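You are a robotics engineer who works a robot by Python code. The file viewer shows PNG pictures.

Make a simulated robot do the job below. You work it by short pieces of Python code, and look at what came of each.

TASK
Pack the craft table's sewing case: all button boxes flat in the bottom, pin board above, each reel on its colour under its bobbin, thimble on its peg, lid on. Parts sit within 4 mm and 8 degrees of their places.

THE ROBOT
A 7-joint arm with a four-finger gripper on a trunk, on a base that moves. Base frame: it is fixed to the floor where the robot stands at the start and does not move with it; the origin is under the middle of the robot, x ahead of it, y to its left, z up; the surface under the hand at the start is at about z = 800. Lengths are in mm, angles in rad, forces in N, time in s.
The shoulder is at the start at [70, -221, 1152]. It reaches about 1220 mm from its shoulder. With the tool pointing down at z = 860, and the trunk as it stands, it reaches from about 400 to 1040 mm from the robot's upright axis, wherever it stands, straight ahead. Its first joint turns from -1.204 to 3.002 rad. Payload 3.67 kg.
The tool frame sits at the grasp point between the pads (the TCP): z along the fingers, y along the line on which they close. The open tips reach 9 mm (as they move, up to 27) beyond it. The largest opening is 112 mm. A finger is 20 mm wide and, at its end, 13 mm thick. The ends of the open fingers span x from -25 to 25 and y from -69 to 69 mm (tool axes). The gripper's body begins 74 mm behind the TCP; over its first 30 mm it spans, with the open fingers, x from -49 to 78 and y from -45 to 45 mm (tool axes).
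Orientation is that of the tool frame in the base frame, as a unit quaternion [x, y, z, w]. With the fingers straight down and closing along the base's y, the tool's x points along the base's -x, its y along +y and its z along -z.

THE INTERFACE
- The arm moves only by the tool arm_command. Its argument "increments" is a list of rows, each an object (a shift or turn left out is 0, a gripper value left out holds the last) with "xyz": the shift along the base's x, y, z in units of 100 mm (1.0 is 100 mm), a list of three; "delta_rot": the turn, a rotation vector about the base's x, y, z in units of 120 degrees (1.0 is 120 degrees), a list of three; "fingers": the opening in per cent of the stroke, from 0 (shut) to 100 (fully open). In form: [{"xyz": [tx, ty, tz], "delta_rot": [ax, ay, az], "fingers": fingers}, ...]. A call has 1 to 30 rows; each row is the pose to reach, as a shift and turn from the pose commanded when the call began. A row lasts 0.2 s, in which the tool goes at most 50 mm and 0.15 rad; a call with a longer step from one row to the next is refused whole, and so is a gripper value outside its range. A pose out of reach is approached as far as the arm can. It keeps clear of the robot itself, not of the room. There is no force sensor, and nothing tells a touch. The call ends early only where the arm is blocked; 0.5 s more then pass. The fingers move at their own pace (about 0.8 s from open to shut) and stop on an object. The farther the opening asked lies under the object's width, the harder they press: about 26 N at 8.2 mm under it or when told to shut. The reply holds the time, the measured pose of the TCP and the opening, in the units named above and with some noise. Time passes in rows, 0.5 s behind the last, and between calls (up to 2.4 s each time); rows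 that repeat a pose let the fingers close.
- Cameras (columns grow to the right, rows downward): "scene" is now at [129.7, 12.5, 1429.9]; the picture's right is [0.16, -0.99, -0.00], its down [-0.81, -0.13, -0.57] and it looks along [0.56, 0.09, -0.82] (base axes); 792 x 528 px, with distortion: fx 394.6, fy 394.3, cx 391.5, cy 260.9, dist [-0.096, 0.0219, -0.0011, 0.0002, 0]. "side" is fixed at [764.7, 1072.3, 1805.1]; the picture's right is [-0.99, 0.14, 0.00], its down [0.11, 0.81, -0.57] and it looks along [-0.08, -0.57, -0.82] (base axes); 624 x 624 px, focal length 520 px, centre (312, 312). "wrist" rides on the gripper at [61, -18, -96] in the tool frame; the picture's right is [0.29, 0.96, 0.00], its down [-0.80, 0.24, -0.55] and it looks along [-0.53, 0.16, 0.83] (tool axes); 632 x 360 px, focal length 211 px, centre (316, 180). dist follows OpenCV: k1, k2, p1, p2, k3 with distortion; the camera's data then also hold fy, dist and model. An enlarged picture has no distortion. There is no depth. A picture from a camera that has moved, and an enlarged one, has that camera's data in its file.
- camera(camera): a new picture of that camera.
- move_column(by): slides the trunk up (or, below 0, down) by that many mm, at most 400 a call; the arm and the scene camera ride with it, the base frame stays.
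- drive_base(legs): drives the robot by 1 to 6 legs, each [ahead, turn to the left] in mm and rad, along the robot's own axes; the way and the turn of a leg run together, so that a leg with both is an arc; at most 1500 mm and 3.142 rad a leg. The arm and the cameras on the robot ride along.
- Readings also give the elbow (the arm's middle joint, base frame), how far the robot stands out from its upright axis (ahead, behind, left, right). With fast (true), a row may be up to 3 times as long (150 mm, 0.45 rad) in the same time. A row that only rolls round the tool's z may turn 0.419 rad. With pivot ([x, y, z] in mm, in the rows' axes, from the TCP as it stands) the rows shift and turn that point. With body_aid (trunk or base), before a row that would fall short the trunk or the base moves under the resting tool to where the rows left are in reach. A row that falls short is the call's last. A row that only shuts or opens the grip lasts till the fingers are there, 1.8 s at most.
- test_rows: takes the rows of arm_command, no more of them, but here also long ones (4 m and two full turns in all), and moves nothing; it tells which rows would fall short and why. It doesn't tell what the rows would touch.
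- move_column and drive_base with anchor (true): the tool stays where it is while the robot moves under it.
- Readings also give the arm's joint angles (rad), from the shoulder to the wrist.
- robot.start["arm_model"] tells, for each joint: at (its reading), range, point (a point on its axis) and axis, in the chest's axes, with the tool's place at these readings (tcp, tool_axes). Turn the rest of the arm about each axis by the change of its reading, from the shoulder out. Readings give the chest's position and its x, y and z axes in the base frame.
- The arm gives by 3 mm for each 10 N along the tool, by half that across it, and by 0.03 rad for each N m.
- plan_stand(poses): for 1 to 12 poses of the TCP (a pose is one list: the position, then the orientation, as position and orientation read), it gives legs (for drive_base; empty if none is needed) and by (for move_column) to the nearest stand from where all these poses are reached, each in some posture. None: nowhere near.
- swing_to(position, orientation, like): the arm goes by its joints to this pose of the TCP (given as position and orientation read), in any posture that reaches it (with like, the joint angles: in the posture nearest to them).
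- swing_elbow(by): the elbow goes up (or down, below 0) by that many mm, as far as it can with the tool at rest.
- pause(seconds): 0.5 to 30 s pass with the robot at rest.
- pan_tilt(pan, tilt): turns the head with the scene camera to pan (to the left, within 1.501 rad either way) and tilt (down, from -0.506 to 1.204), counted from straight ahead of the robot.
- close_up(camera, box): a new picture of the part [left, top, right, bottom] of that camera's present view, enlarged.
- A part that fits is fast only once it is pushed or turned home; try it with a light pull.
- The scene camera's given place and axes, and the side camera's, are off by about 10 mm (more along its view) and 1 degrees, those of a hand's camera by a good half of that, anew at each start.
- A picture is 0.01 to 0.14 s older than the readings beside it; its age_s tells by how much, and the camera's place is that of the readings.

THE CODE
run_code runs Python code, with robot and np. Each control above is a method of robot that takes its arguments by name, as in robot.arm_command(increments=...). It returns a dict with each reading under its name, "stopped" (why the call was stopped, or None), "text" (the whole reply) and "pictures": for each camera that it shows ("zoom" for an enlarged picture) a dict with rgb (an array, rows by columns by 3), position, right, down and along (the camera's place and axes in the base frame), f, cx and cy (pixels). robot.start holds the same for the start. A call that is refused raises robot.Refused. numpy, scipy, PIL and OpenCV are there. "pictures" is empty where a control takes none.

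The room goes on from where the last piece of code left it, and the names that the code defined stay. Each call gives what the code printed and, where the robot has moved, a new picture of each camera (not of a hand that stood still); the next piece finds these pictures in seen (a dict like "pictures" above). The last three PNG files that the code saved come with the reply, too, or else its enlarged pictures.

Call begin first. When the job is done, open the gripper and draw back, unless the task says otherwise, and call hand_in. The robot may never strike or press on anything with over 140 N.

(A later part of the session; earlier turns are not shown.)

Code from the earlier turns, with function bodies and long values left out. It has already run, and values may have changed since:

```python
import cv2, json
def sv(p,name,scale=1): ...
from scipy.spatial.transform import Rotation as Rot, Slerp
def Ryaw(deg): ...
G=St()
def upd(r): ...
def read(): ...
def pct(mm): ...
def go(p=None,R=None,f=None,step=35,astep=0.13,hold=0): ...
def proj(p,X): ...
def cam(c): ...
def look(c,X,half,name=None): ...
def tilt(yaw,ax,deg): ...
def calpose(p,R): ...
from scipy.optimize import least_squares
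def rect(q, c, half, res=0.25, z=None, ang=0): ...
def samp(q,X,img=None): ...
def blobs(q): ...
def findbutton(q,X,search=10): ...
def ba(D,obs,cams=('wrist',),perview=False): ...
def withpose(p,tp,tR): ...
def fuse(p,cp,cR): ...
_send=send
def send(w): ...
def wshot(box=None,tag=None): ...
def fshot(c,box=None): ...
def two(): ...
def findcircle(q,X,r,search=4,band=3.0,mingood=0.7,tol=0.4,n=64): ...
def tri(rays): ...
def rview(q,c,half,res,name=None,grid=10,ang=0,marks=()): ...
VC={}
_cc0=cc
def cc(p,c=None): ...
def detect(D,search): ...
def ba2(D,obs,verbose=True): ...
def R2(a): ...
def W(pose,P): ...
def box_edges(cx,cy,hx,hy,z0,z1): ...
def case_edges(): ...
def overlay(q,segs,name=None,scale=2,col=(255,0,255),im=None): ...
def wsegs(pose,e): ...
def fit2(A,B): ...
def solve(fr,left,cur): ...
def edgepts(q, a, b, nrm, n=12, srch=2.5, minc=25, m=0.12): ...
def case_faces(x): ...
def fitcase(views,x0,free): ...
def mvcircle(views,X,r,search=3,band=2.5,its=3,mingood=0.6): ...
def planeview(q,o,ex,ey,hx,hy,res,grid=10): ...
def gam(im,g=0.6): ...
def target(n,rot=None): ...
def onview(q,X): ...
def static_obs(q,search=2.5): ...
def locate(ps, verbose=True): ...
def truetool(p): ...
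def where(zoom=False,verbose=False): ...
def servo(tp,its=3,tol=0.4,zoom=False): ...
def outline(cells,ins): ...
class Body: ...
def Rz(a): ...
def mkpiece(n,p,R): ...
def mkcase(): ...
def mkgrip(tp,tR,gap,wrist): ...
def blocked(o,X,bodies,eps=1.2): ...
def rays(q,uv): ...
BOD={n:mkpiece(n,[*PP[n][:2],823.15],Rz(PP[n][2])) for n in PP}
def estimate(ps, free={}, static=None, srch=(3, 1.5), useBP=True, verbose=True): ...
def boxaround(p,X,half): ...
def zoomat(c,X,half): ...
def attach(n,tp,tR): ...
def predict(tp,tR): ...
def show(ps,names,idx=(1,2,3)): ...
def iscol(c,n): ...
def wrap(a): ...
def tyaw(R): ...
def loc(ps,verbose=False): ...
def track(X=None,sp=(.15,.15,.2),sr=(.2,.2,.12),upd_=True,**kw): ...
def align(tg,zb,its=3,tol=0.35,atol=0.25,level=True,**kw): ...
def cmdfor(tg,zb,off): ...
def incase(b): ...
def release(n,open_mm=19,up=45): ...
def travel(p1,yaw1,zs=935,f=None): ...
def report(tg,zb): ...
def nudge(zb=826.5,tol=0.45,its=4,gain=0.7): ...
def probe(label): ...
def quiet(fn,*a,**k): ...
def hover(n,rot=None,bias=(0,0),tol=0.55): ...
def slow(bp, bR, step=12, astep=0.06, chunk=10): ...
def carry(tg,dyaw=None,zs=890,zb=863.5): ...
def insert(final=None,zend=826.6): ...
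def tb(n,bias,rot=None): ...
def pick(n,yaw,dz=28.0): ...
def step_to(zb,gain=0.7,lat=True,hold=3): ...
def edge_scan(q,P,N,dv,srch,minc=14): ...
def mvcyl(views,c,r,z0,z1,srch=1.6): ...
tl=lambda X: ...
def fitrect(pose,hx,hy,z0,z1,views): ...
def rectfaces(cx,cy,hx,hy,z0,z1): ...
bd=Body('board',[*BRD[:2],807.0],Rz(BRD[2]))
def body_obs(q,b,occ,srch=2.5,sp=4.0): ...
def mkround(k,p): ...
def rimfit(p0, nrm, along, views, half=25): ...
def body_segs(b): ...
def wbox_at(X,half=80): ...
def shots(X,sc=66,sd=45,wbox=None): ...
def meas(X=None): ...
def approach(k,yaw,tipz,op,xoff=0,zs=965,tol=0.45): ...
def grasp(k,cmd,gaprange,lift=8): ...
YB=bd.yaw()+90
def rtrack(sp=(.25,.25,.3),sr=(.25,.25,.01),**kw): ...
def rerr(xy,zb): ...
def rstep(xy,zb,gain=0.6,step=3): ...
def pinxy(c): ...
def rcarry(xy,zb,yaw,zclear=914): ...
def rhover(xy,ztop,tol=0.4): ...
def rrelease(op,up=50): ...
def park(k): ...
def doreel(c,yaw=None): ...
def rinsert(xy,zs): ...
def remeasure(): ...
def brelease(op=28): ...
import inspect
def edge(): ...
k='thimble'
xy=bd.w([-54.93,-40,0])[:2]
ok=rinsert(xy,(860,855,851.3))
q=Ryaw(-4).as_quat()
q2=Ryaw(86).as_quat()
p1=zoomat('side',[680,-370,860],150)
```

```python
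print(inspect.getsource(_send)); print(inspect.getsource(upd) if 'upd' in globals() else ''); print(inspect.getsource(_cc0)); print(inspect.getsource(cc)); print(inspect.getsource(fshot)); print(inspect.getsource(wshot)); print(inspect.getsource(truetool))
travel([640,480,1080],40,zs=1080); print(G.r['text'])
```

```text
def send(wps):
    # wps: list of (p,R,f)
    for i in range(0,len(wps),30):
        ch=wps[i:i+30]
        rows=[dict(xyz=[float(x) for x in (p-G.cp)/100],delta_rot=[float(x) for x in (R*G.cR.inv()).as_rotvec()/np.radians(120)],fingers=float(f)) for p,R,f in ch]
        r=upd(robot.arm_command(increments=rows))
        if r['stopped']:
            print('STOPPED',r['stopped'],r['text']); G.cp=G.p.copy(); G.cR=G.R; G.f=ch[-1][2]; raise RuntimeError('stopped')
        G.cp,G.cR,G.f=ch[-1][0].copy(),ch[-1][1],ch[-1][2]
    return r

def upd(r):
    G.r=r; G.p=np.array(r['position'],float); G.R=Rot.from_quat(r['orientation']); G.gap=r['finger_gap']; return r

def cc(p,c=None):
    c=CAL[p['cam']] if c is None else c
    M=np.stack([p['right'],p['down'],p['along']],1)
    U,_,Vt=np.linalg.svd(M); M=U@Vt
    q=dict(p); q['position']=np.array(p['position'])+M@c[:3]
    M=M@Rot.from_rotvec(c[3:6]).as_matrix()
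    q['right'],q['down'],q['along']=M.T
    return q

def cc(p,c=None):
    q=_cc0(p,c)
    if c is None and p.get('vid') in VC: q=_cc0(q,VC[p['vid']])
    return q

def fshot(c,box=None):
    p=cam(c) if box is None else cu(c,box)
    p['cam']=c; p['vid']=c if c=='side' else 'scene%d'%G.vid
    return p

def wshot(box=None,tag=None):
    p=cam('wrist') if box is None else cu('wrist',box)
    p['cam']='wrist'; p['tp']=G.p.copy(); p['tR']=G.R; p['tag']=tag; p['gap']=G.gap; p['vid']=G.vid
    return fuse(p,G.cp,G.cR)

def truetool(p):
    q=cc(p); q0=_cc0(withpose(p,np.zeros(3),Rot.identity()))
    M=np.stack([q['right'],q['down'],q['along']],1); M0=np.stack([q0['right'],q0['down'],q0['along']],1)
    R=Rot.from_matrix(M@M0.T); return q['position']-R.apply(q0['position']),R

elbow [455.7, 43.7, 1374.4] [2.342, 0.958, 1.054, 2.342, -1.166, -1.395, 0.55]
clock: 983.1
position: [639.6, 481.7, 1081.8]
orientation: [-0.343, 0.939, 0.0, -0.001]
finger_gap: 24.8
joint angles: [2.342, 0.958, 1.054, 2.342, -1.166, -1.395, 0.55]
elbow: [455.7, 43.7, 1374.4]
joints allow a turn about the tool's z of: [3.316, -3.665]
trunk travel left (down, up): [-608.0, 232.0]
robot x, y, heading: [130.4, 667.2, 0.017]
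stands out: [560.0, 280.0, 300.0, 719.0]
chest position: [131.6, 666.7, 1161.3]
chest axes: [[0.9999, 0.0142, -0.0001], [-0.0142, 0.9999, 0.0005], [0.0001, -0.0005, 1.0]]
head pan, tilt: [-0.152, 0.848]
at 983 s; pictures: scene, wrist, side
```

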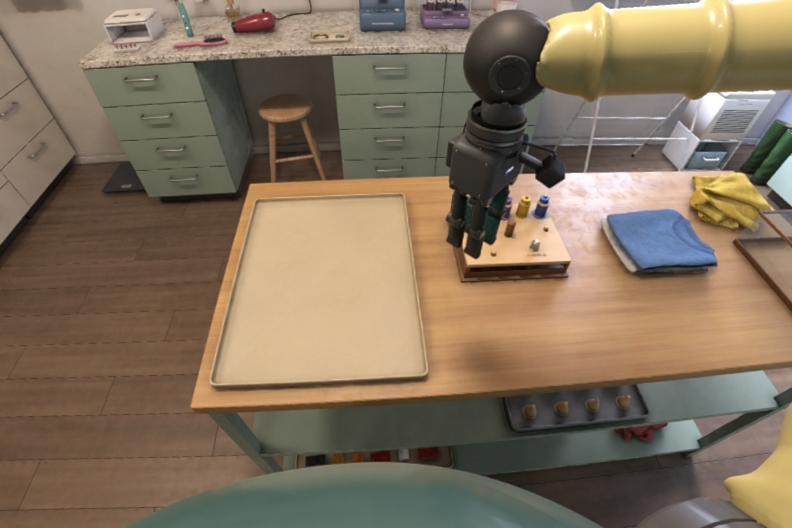

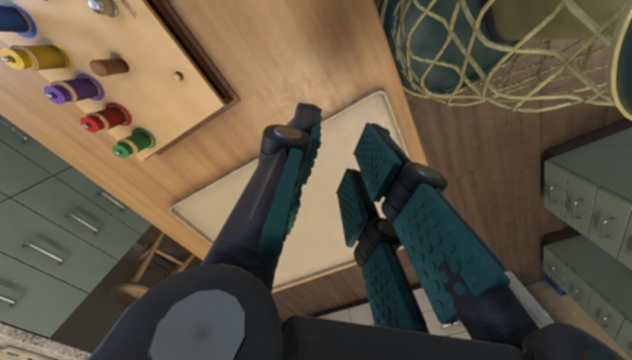

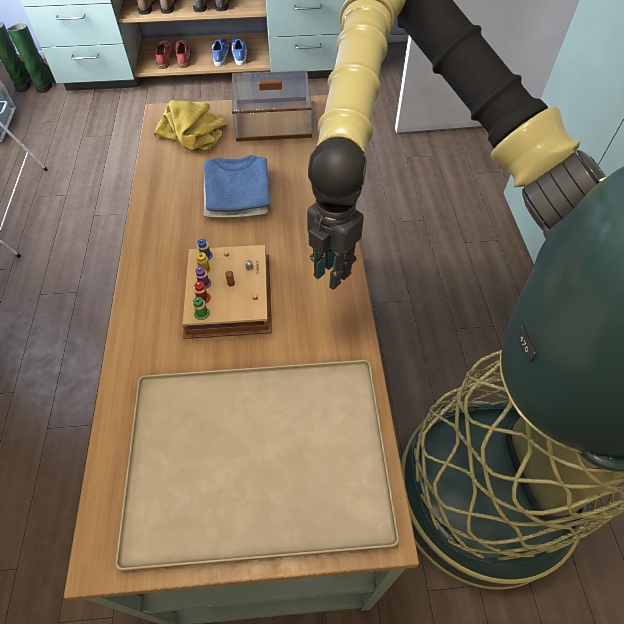

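```python
r=upd(robot.pan_tilt(pan=1.2,tilt=0.55)); G.vid+=1; print(r['stopped'])
```

```text
None
at 985 s; pictures: scene, wrist, side
```

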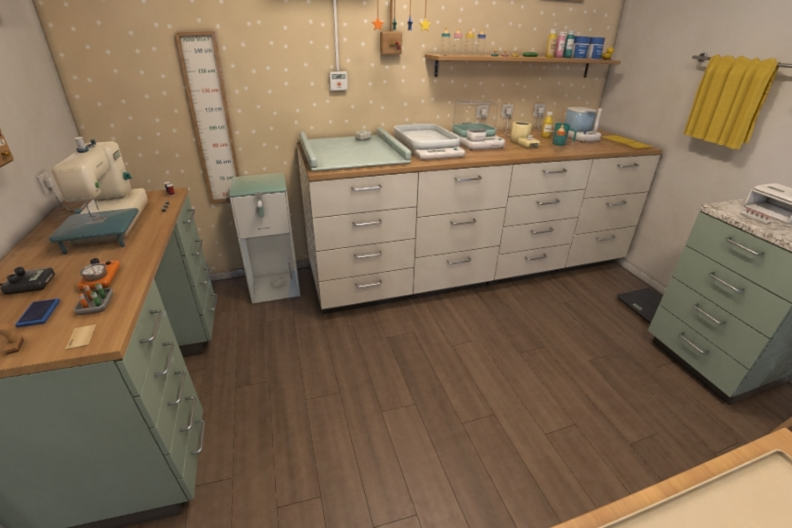

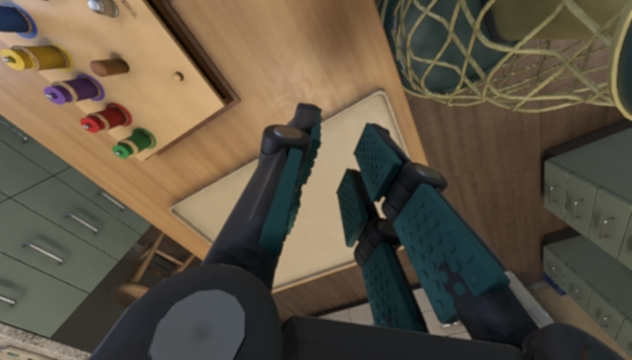

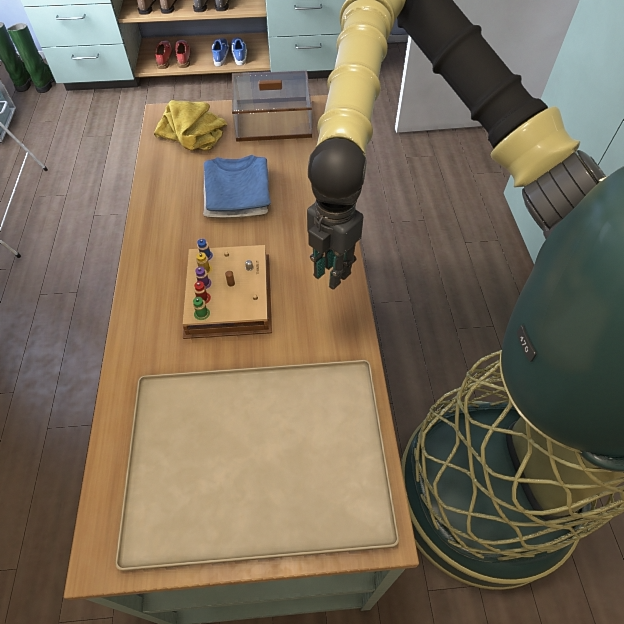

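```python
r=upd(robot.drive_base(legs=[[0,1.538],[-340,0],[0,-1.555]])); G.vid+=1; print(r['stopped']); print(r['text'])
r=upd(robot.pan_tilt(pan=-0.55,tilt=0.8)); G.vid+=1
G.cp=G.p.copy(); G.cR=G.R; print(G.cp,tyaw(G.cR))
```

```text
None
clock: 994.8
position: [630.4, 126.6, 1082.4]
orientation: [-0.335, 0.942, 0.0, -0.001]
finger_gap: 24.8
joint angles: [2.344, 0.958, 1.051, 2.34, -1.166, -1.393, 0.548]
elbow: [439.3, -309.5, 1373.9]
trunk travel left (down, up): [-609.0, 231.0]
robot x, y, heading: [126.7, 322.0, -0.003]
stands out: [561.0, 280.0, 300.0, 718.0]
chest position: [126.6, 319.3, 1160.6]
chest axes: [[1.0, -0.001, -0.0004], [0.001, 1.0, 0.0002], [0.0004, -0.0002, 1.0]]
head pan, tilt: [1.199, 0.55]
[ 630.4  126.9 1082.4] 39.26149325286946
at 997 s; pictures: scene, wrist, side
```

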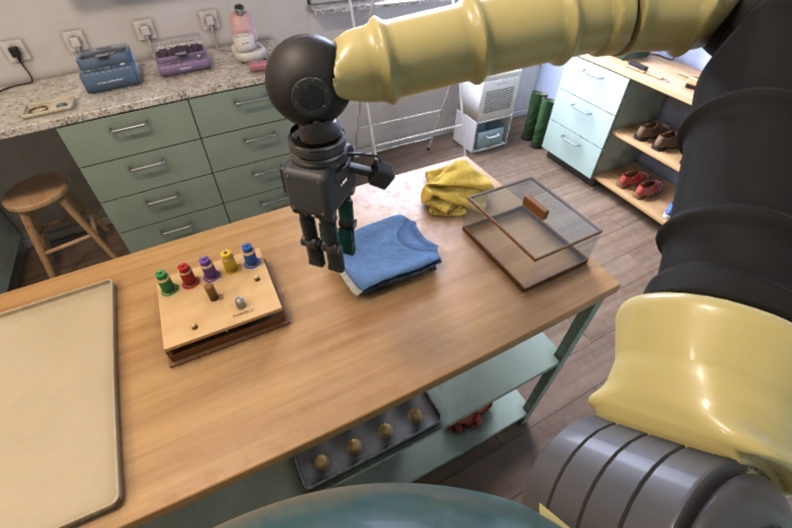

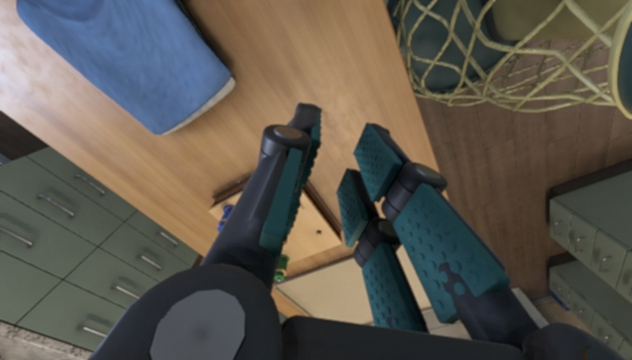

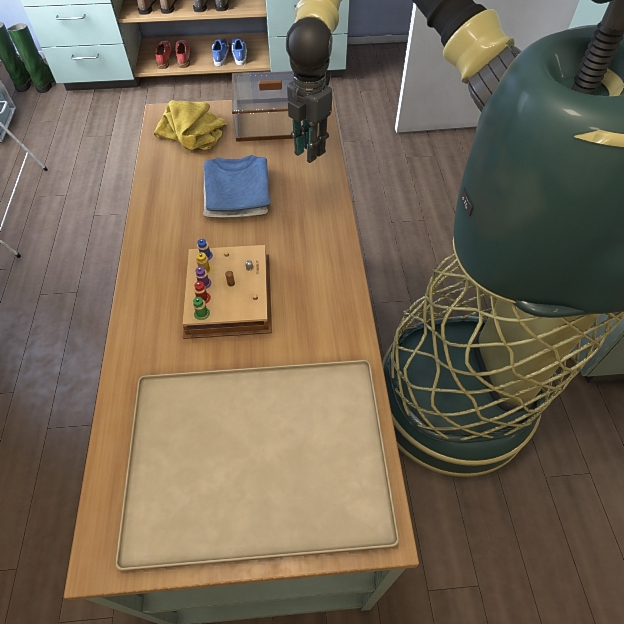

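```python
G.cp=np.array([632.2,124.9,1080.]); G.cR=Ryaw(39.0)
E=[]
for p in ([600,130,1100],[590,140,1140],[580,150,1180],[580,160,1200]):
    go(p,hold=3,step=20); E.append(np.r_[G.p-G.cp,np.degrees((G.R*G.cR.inv()).as_rotvec())])
print(np.array(E),np.mean(E,0))
G.scene=cc(fshot('scene')); print(G.scene['position'],G.scene['f'],G.scene.get('dist'))
L0=np.array([680,-370,860.])
sc=[zoomat('scene',bd.p,130),zoomat('scene',L0,170)]; loc(sc); print(VC[sc[0]['vid']])
si=zoomat('side',L0,140)
sv(sc[1]['rgb'],'a.png'); sv(si['rgb'],'b.png')
```

```text
[[-1.6   0.3   2.1  -0.15  0.07  0.26]
 [-1.1   1.1   2.5  -0.15  0.07  0.26]
 [-2.4   0.2   1.6  -0.15  0.07  0.26]
 [-1.4   1.8   1.5  -0.15  0.07  0.26]] [-1.62  0.85  1.92 -0.15  0.07  0.26]
[ 248.66  260.98 1449.75] 394.6 [-0.1   0.02 -0.    0.    0.  ]
[-0.47 -0.38  0.53  0.   -0.   -0.  ]
at 1002 s; pictures: scene, wrist, side, a.png, b.png
```

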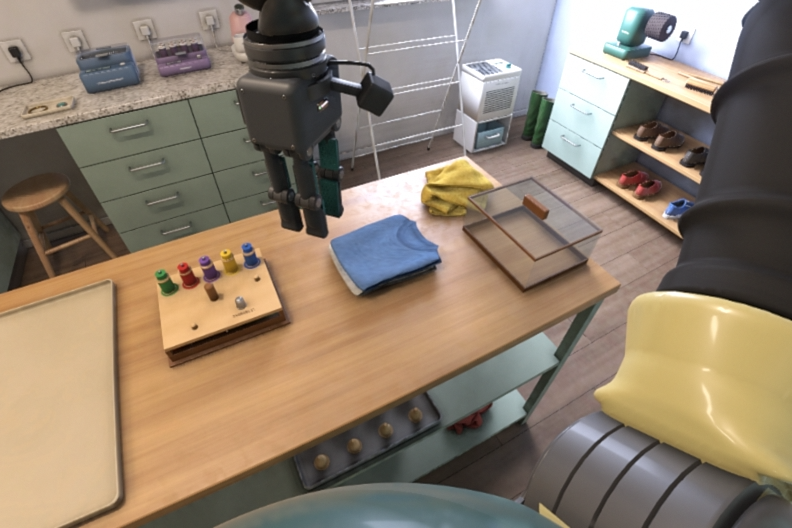

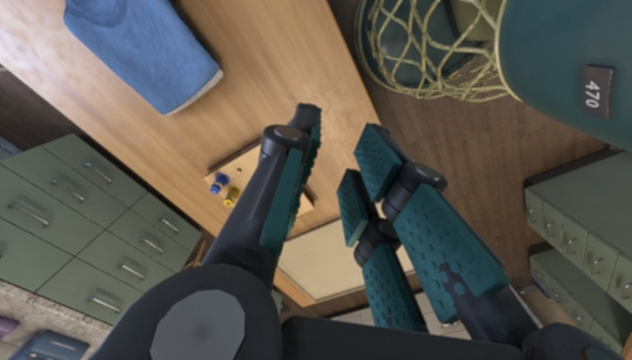

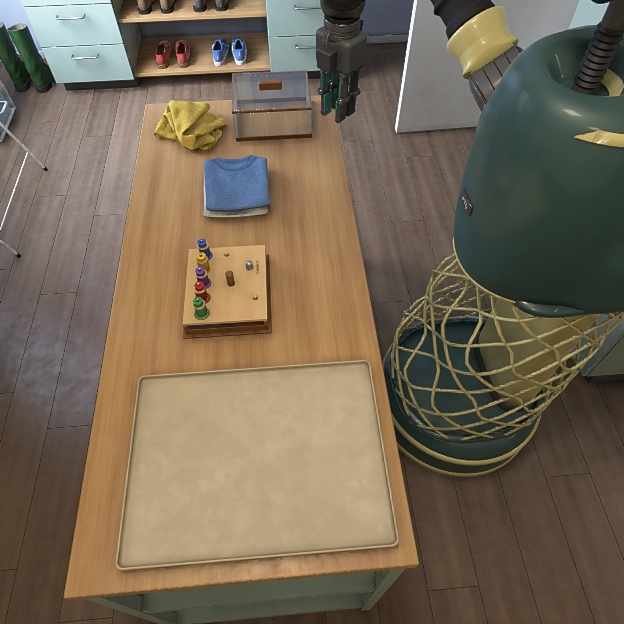

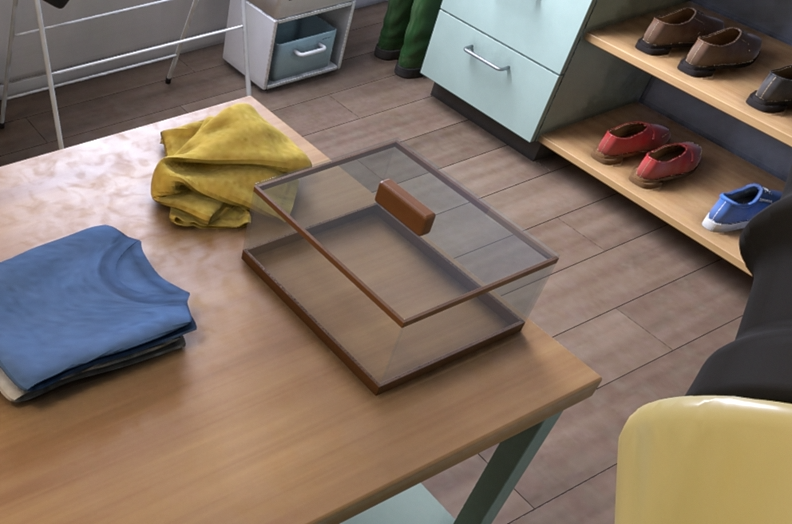

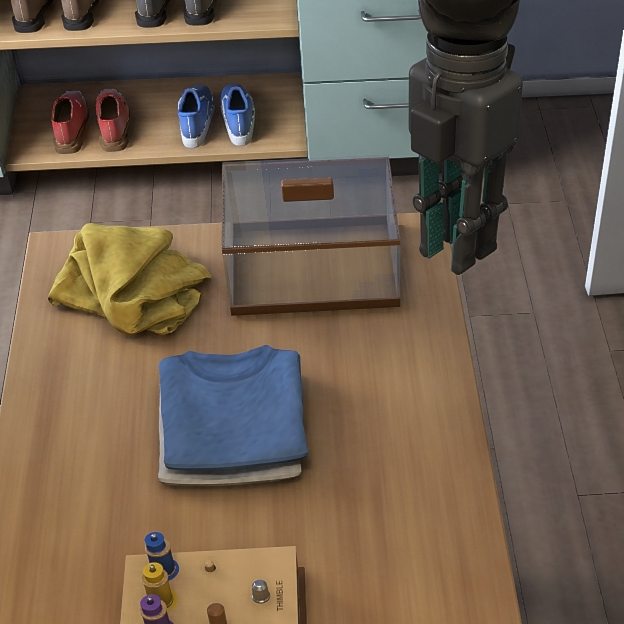

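```python
G.cp=G.cp+[-1.6,0.85,1.9]; G.cR=Rot.from_rotvec(np.radians([-0.15,0.07,0.26]))*G.cR
go(R=Ryaw(39.3),hold=2)
scl=zoomat('scene',[680,-370,855],80); sil=zoomat('side',[680,-370,855],52); scb=zoomat('scene',bd.p,100); loc([scb])
sv(cv2.resize(scl['rgb'],None,fx=2,fy=2,interpolation=cv2.INTER_CUBIC),'a.png'); sv(cv2.resize(sil['rgb'],None,fx=2,fy=2,interpolation=cv2.INTER_CUBIC),'b.png')
```

```text
at 1003 s; pictures: scene, wrist, side, a.png, b.png
```

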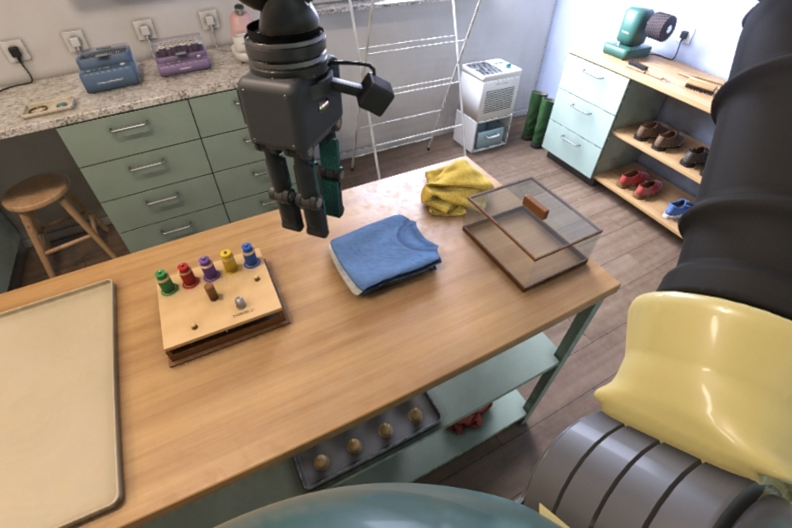

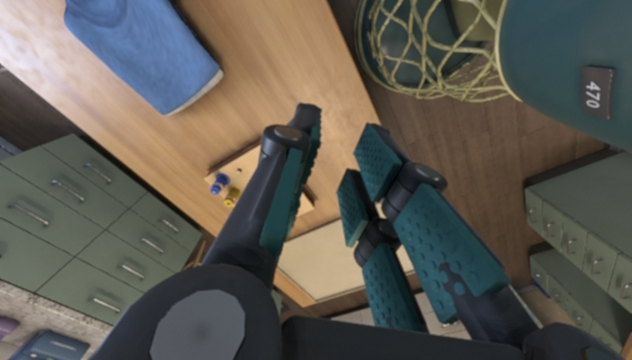

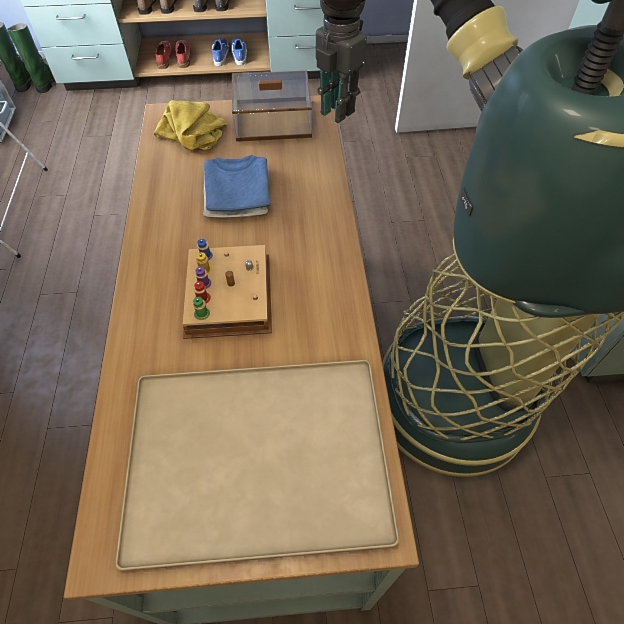

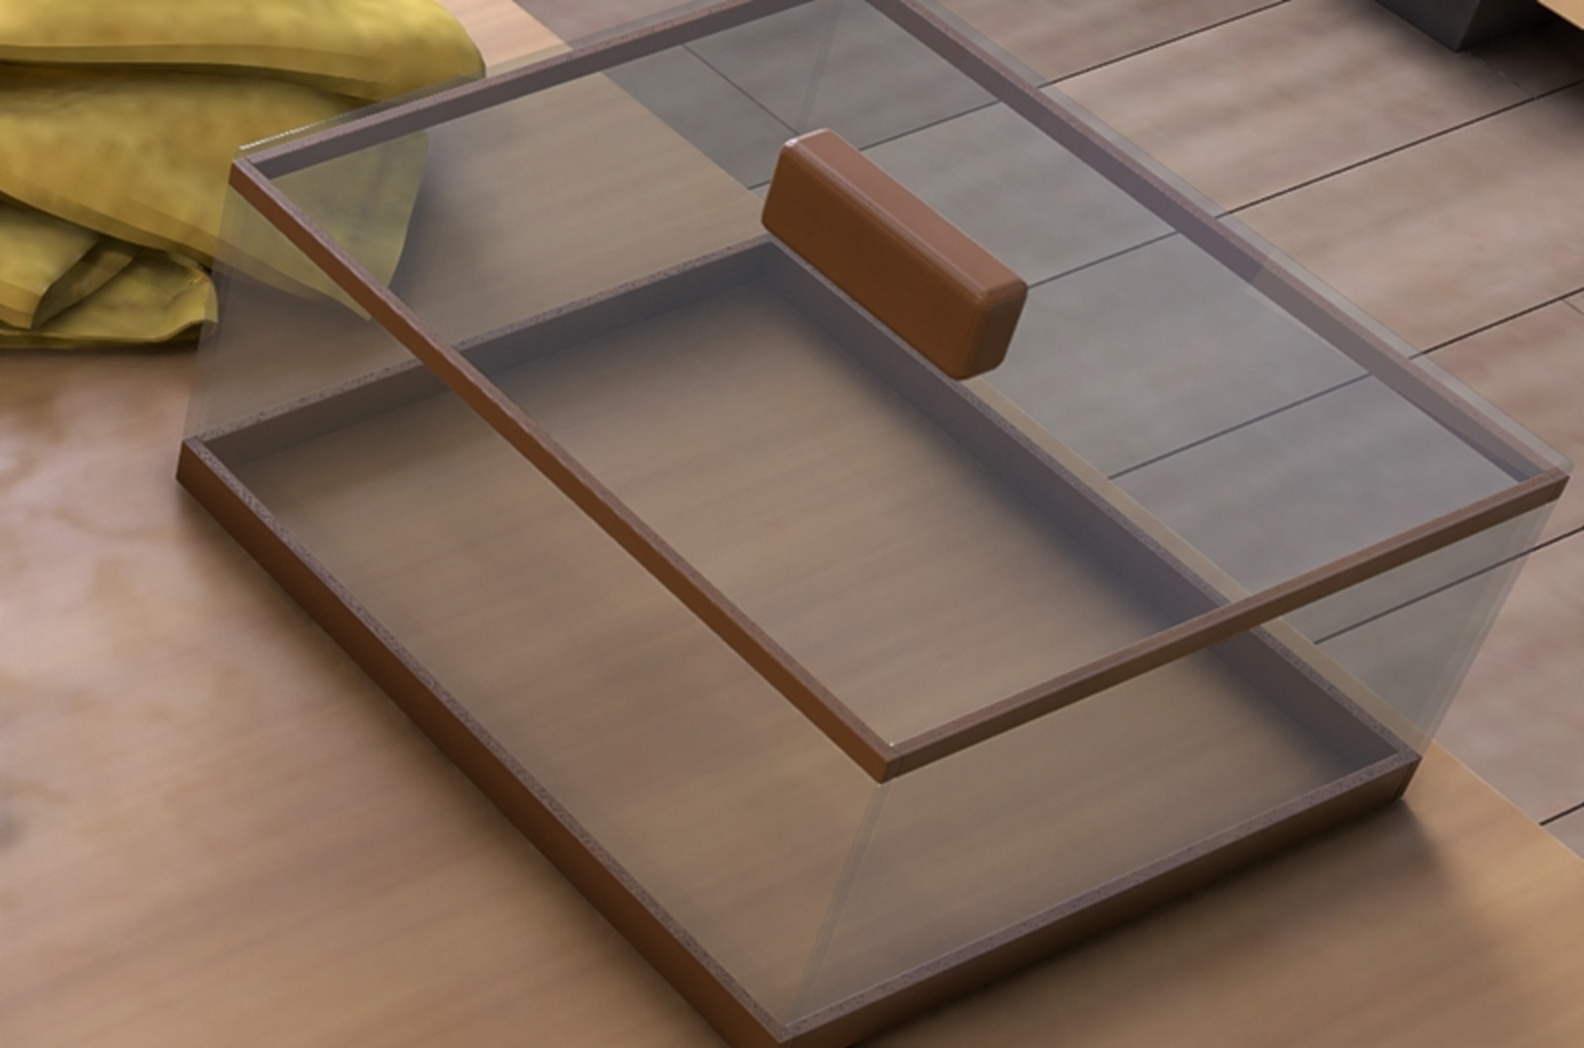

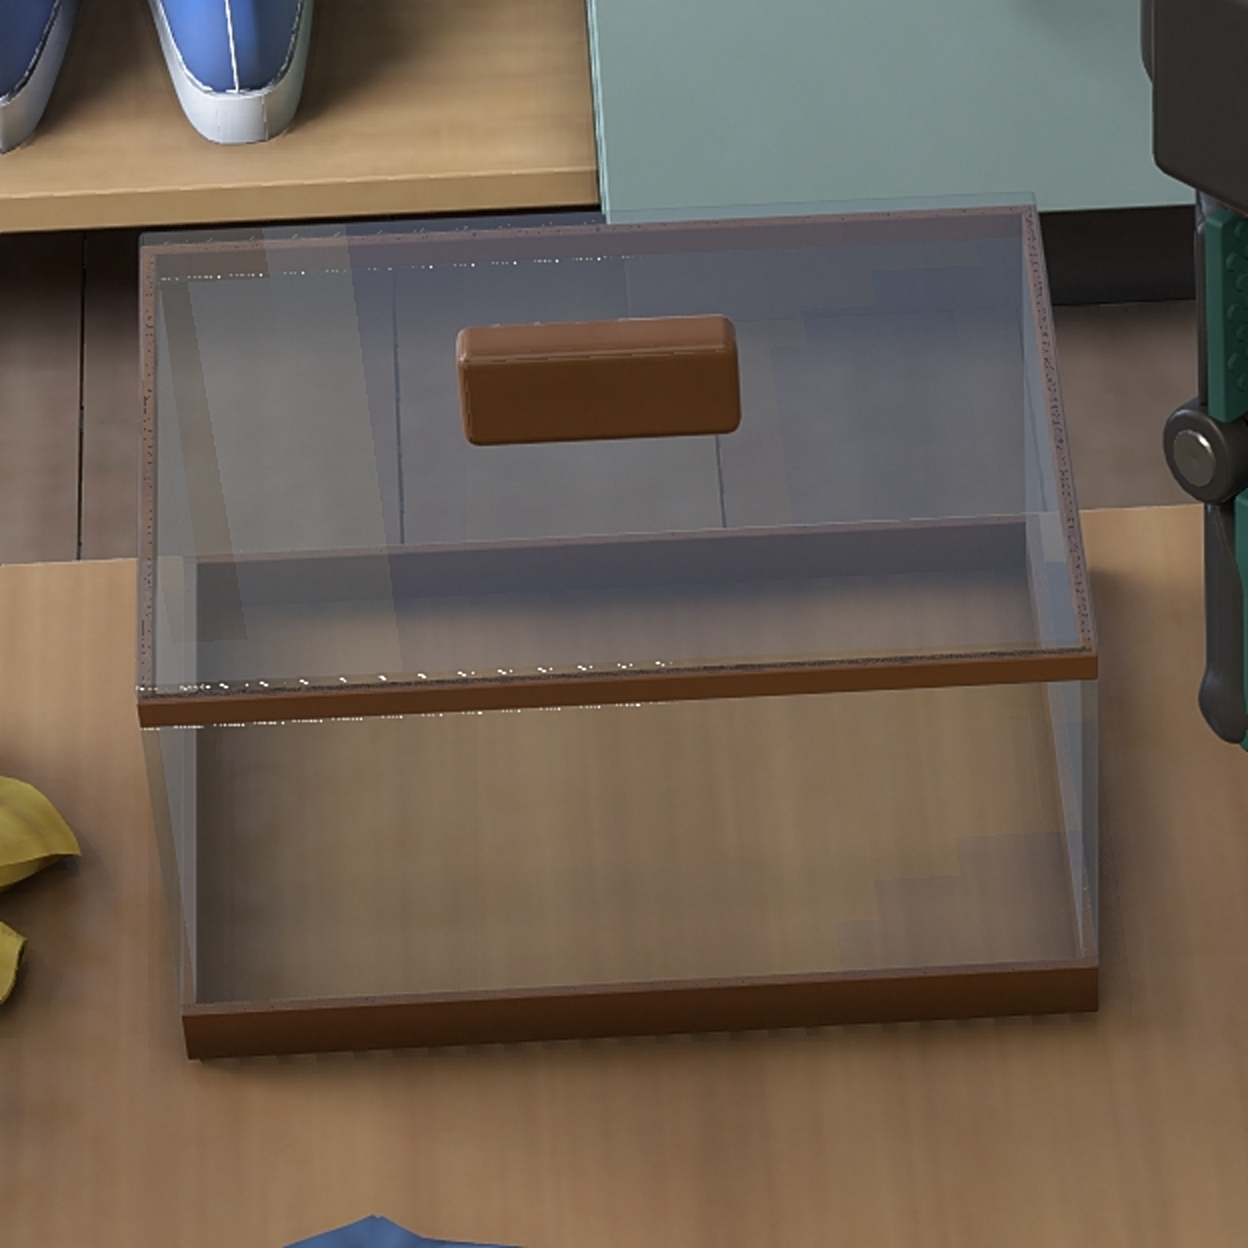

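```python
qs,qi=cc(scl),cc(sil)
OBS=[(qs,1,1,0,177,477),(qs,1,1,1,183,441),(qs,1,1,2,229,181),(qs,1,1,3,233,161),(qs,-1,1,2,884,783),(qs,-1,1,1,781,1040),(qs,-1,-1,0,1402,798),(qs,-1,-1,1,1421,759),(qs,-1,-1,2,1558,498),(qs,-1,-1,3,1568,477),
(qi,1,1,0,189,1058),(qi,1,1,1,183,1015),(qi,-1,1,0,1098,1009),(qi,-1,1,1,1098,967),(qi,1,1,2,141,727),(qi,1,1,3,138,704),(qi,-1,1,2,1097,678),(qi,-1,1,3,1097,655),(qi,1,-1,3,140,247),(qi,-1,-1,3,1035,206),(qi,1,-1,4,140,233),(qi,-1,-1,4,1034,192)]
def fl(x):
    o=[]
    for q,sx,sy,h,u_,v_ in OBS:
        P=np.r_[x[:2],0]+Rz(x[2]).apply([sx*x[3],sy*x[4],x[5+h]]); o+=list(proj(q,P)[0]-[(u_-0.5)/2,(v_-0.5)/2])
    return np.array(o)
s=least_squares(fl,[680,-370,-4,118,101,800,812,905,912,916]); print(s.x,np.abs(s.fun).max(),np.std(s.fun))
print(vars(BOD['plate']))
```

```text
[ 681.85 -375.64   -3.34  116.65   99.49  800.28  813.41  896.33  902.29  905.94] 2.1196262330323634 0.6657228468457533
{'name': 'plate', 'p': array([856.64, 304.36,  -0.  ]), 'R': Rotation.from_matrix(array([[ 1.  ,  0.07, -0.  ],
                            [-0.07,  1.  , -0.  ],
                            [ 0.  ,  0.  ,  1.  ]])), 'faces': [(array([ 100.42, -118.29]), array([100.42, 117.71]), array([1., 0.]), 798.19, 806.29), (array([100.42, 117.71]), array([-101.4 ,  117.71]), array([0., 1.]), 798.19, 806.29), (array([-101.4 ,  117.71]), array([-101.4 , -118.29]), array([-1.,  0.]), 798.19, 806.29), (array([-101.4 , -118.29]), array([ 100.42, -118.29]), array([ 0., -1.]), 798.19, 806.29)], 'solids': [((0, 0, 824), (93, 110, 17))], 'circles': [], 'col': 'any', 'cyls': []}
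at 1003 s; pictures: none, as the robot has not moved
```

```python
LA,LB=116.6,99.5; LH=[0,13.1,96.0,102.0,105.7]
ld=Body('lid',np.array([681.85,-375.64,800.28]),Rz(-3.34)); ld.col='any'; ld.cyls=[]; ld.circles=[]; ld.arcs=[]
def setlid(hl=33,hw=8,hh=26):
    ld.faces=rectfaces(0,0,LA,LB,LH[0],LH[1])+rectfaces(0,0,LA,LB,LH[2],LH[3]); ld.hf=rectfaces(0,0,hl,hw,LH[4],LH[4]+hh); ld.solids=[((0,0,LH[4]+hh/2),(hl,hw,hh/2))]
setlid()
def lsegs():
    e=body_segs(ld)
    for a,c,nr,z0,z1 in ld.hf: e+=[(ld.w([*a,z0]),ld.w([*c,z0])),(ld.w([*a,z1]),ld.w([*c,z1])),(ld.w([*a,z0]),ld.w([*a,z1]))]
    return e
overlay(qs,lsegs(),'b.png',2); overlay(qi,lsegs(),'c.png',2)
travel([*ld.p[:2],1040],-3.34,zs=1100,f=pct(40))
w0=wshot(); overlay(cc(w0),lsegs(),'a.png',2.4)
```

```text
elbow [221.9, -424.2, 1151.9] [2.536, 1.613, 0.85, 1.808, -1.559, -1.815, 0.271]
at 1010 s; pictures: scene, wrist, side, b.png, c.png, a.png
```

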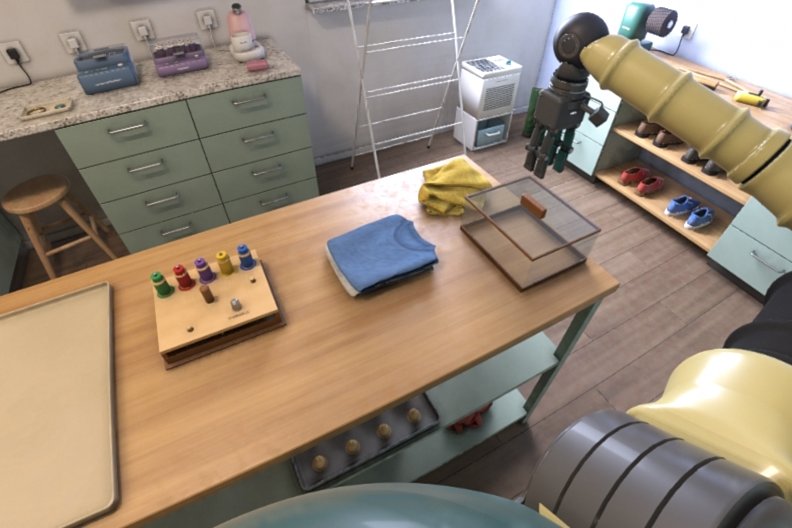

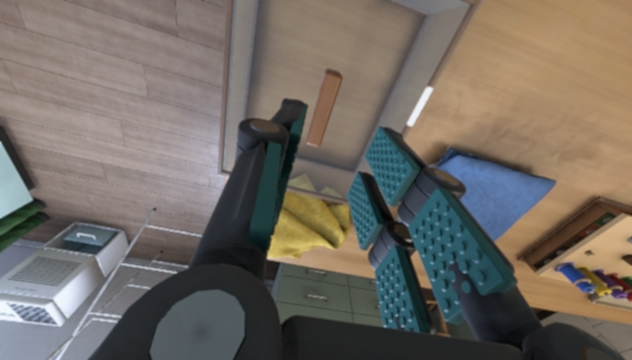

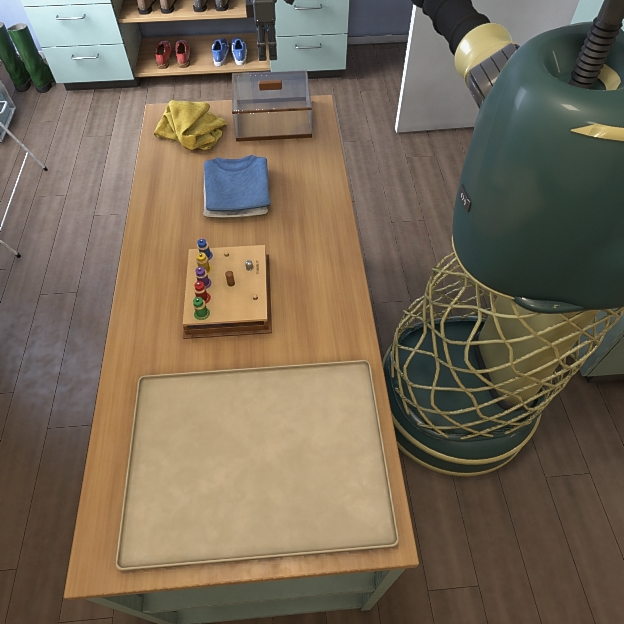

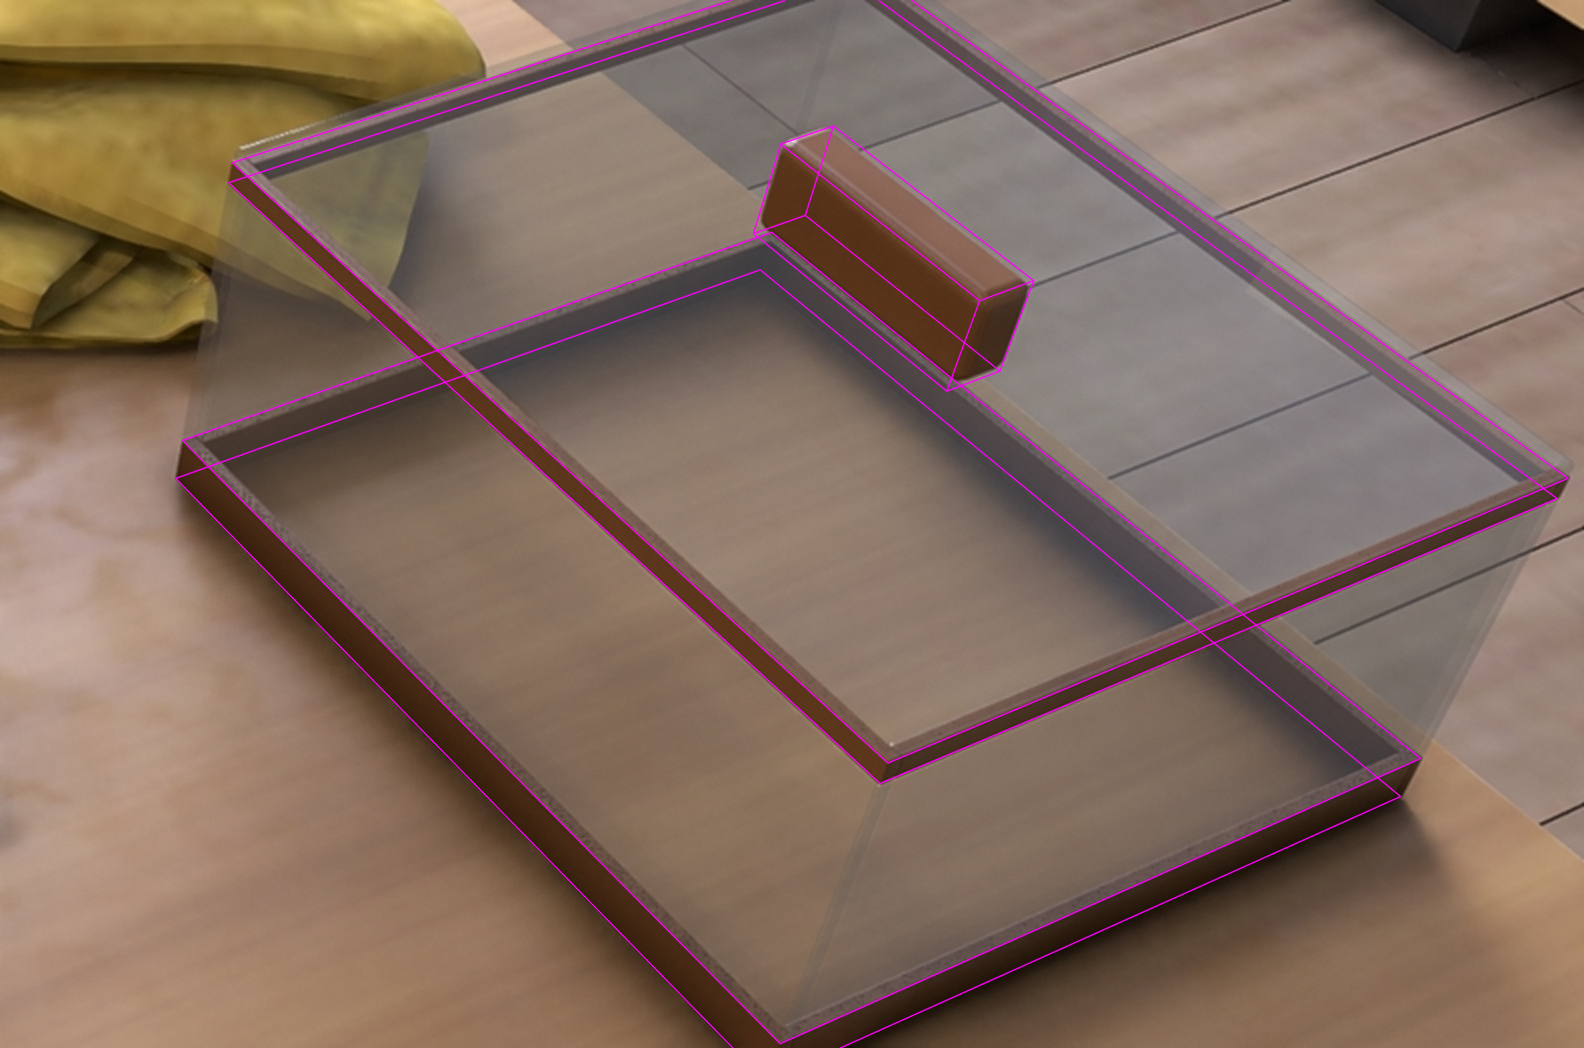

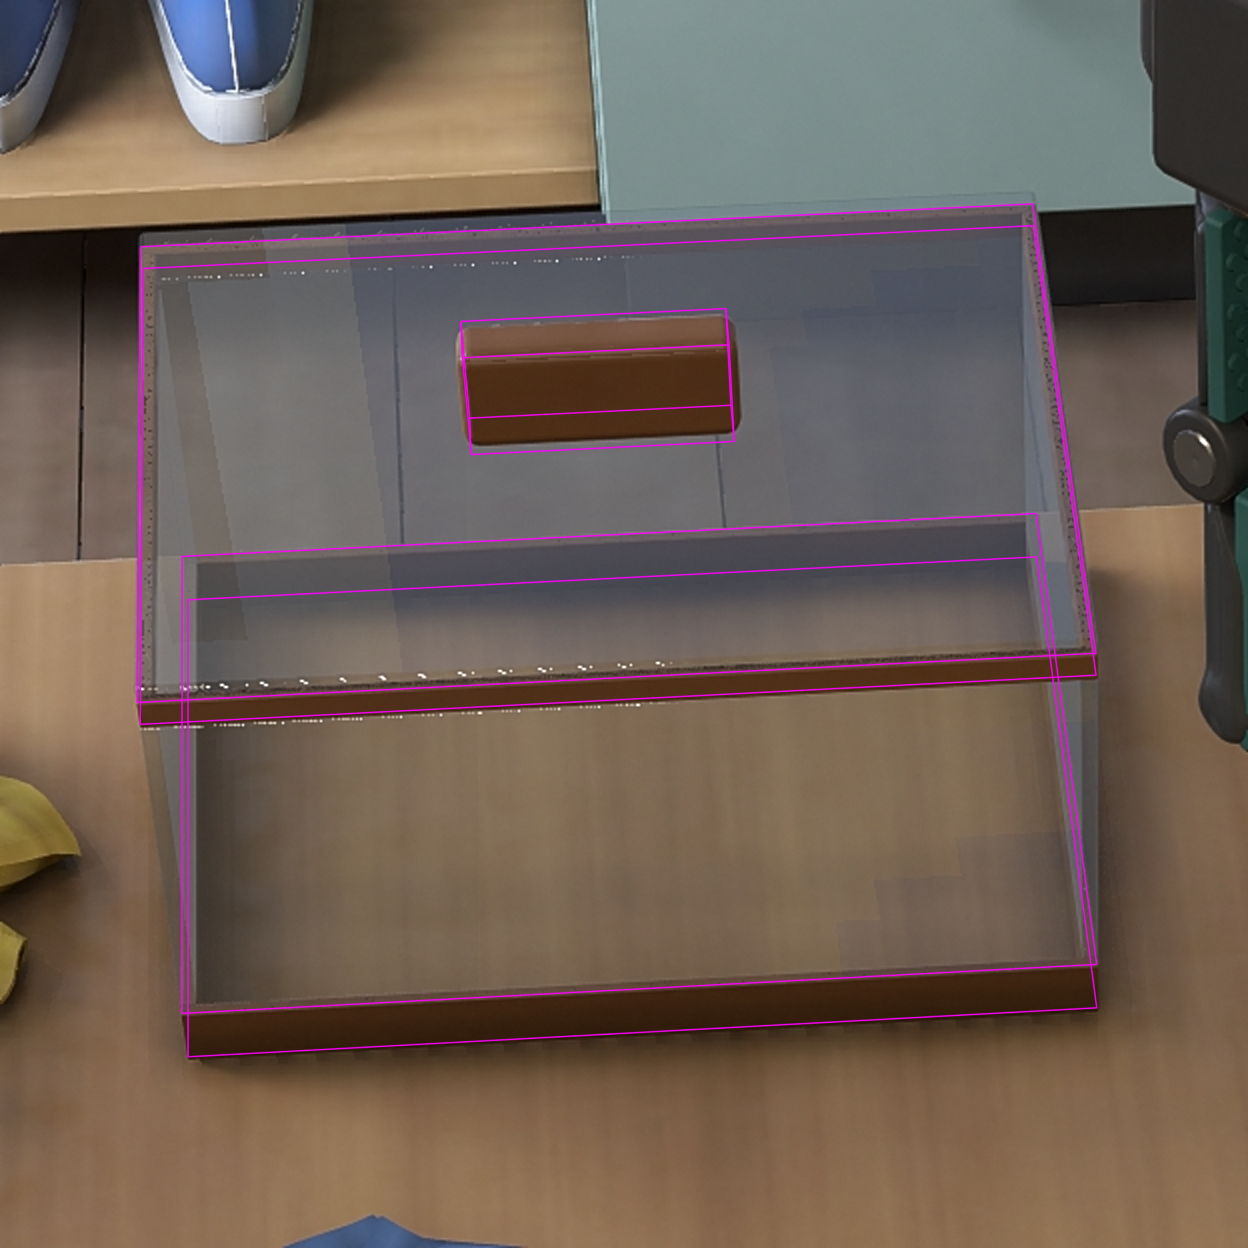

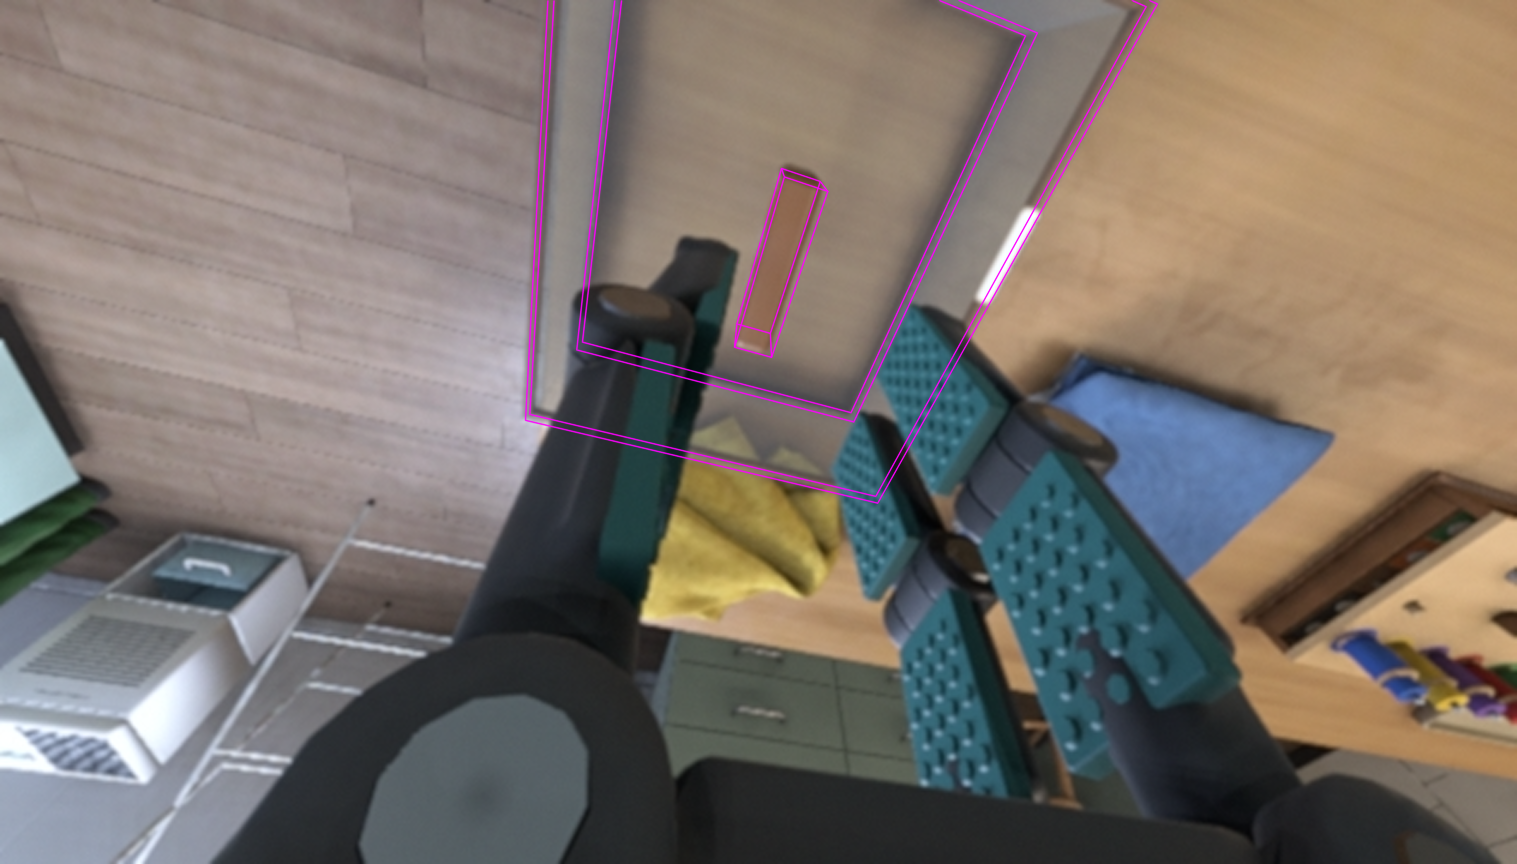

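```python
setlid(35,8,25); ld.faces=ld.faces+rectfaces(0,0,34.6,7.6,LH[4]+0.5,LH[4]+24.6); BOD['lid']=ld
G.scene=fshot('scene')
go([*ld.p[:2],975],step=15,hold=3)
def lmeas():
    ws=[wshot(),wshot(wbox_at(ld.w([0,0,120]),120))]; loc(ws); G.ws=ws; G.tp,G.tR=truetool(ws[0]); G.off=G.cp-G.tp
    print('tool in lid',ld.R.inv().apply(G.tp-ld.p),'relyaw %.2f'%wrap(tyaw(G.tR)-ld.yaw()),'tilt',np.degrees(G.tR.apply([0,0,1])[:2]),'off',G.off,'read',G.p-G.cp)
lmeas(); e=np.r_[ld.p[:2],0]-G.tp
go([G.cp[0]+0.7*e[0],G.cp[1]+0.7*e[1],G.cp[2]+(937.5-G.tp[2])],step=6,hold=3); lmeas(); print(G.r['elbow'],G.r['joint angles'])
overlay(cc(G.ws[0]),lsegs(),'a.png',2); overlay(cc(G.ws[1]),lsegs(),'b.png',2); overlay(cc(zoomat('side',ld.w([0,0,120]),35)),lsegs(),'c.png',1.4)
```

```text
tool in lid [  1.4    2.81 174.85] relyaw -0.09 tilt [0.14 0.01] off [-1.56 -2.72 -0.13] read [ 1.15  2.34 -0.7 ]
tool in lid [  0.13  -0.16 137.47] relyaw -0.10 tilt [ 0.12 -0.02] off [-1.21 -1.74 -0.38] read [ 0.44  0.55 -0.07]
[204.0, -422.3, 1135.1] [2.447, 1.656, 0.75, 1.822, -1.63, -1.639, 0.253]
at 1015 s; pictures: scene, wrist, side, a.png, b.png, c.png
```

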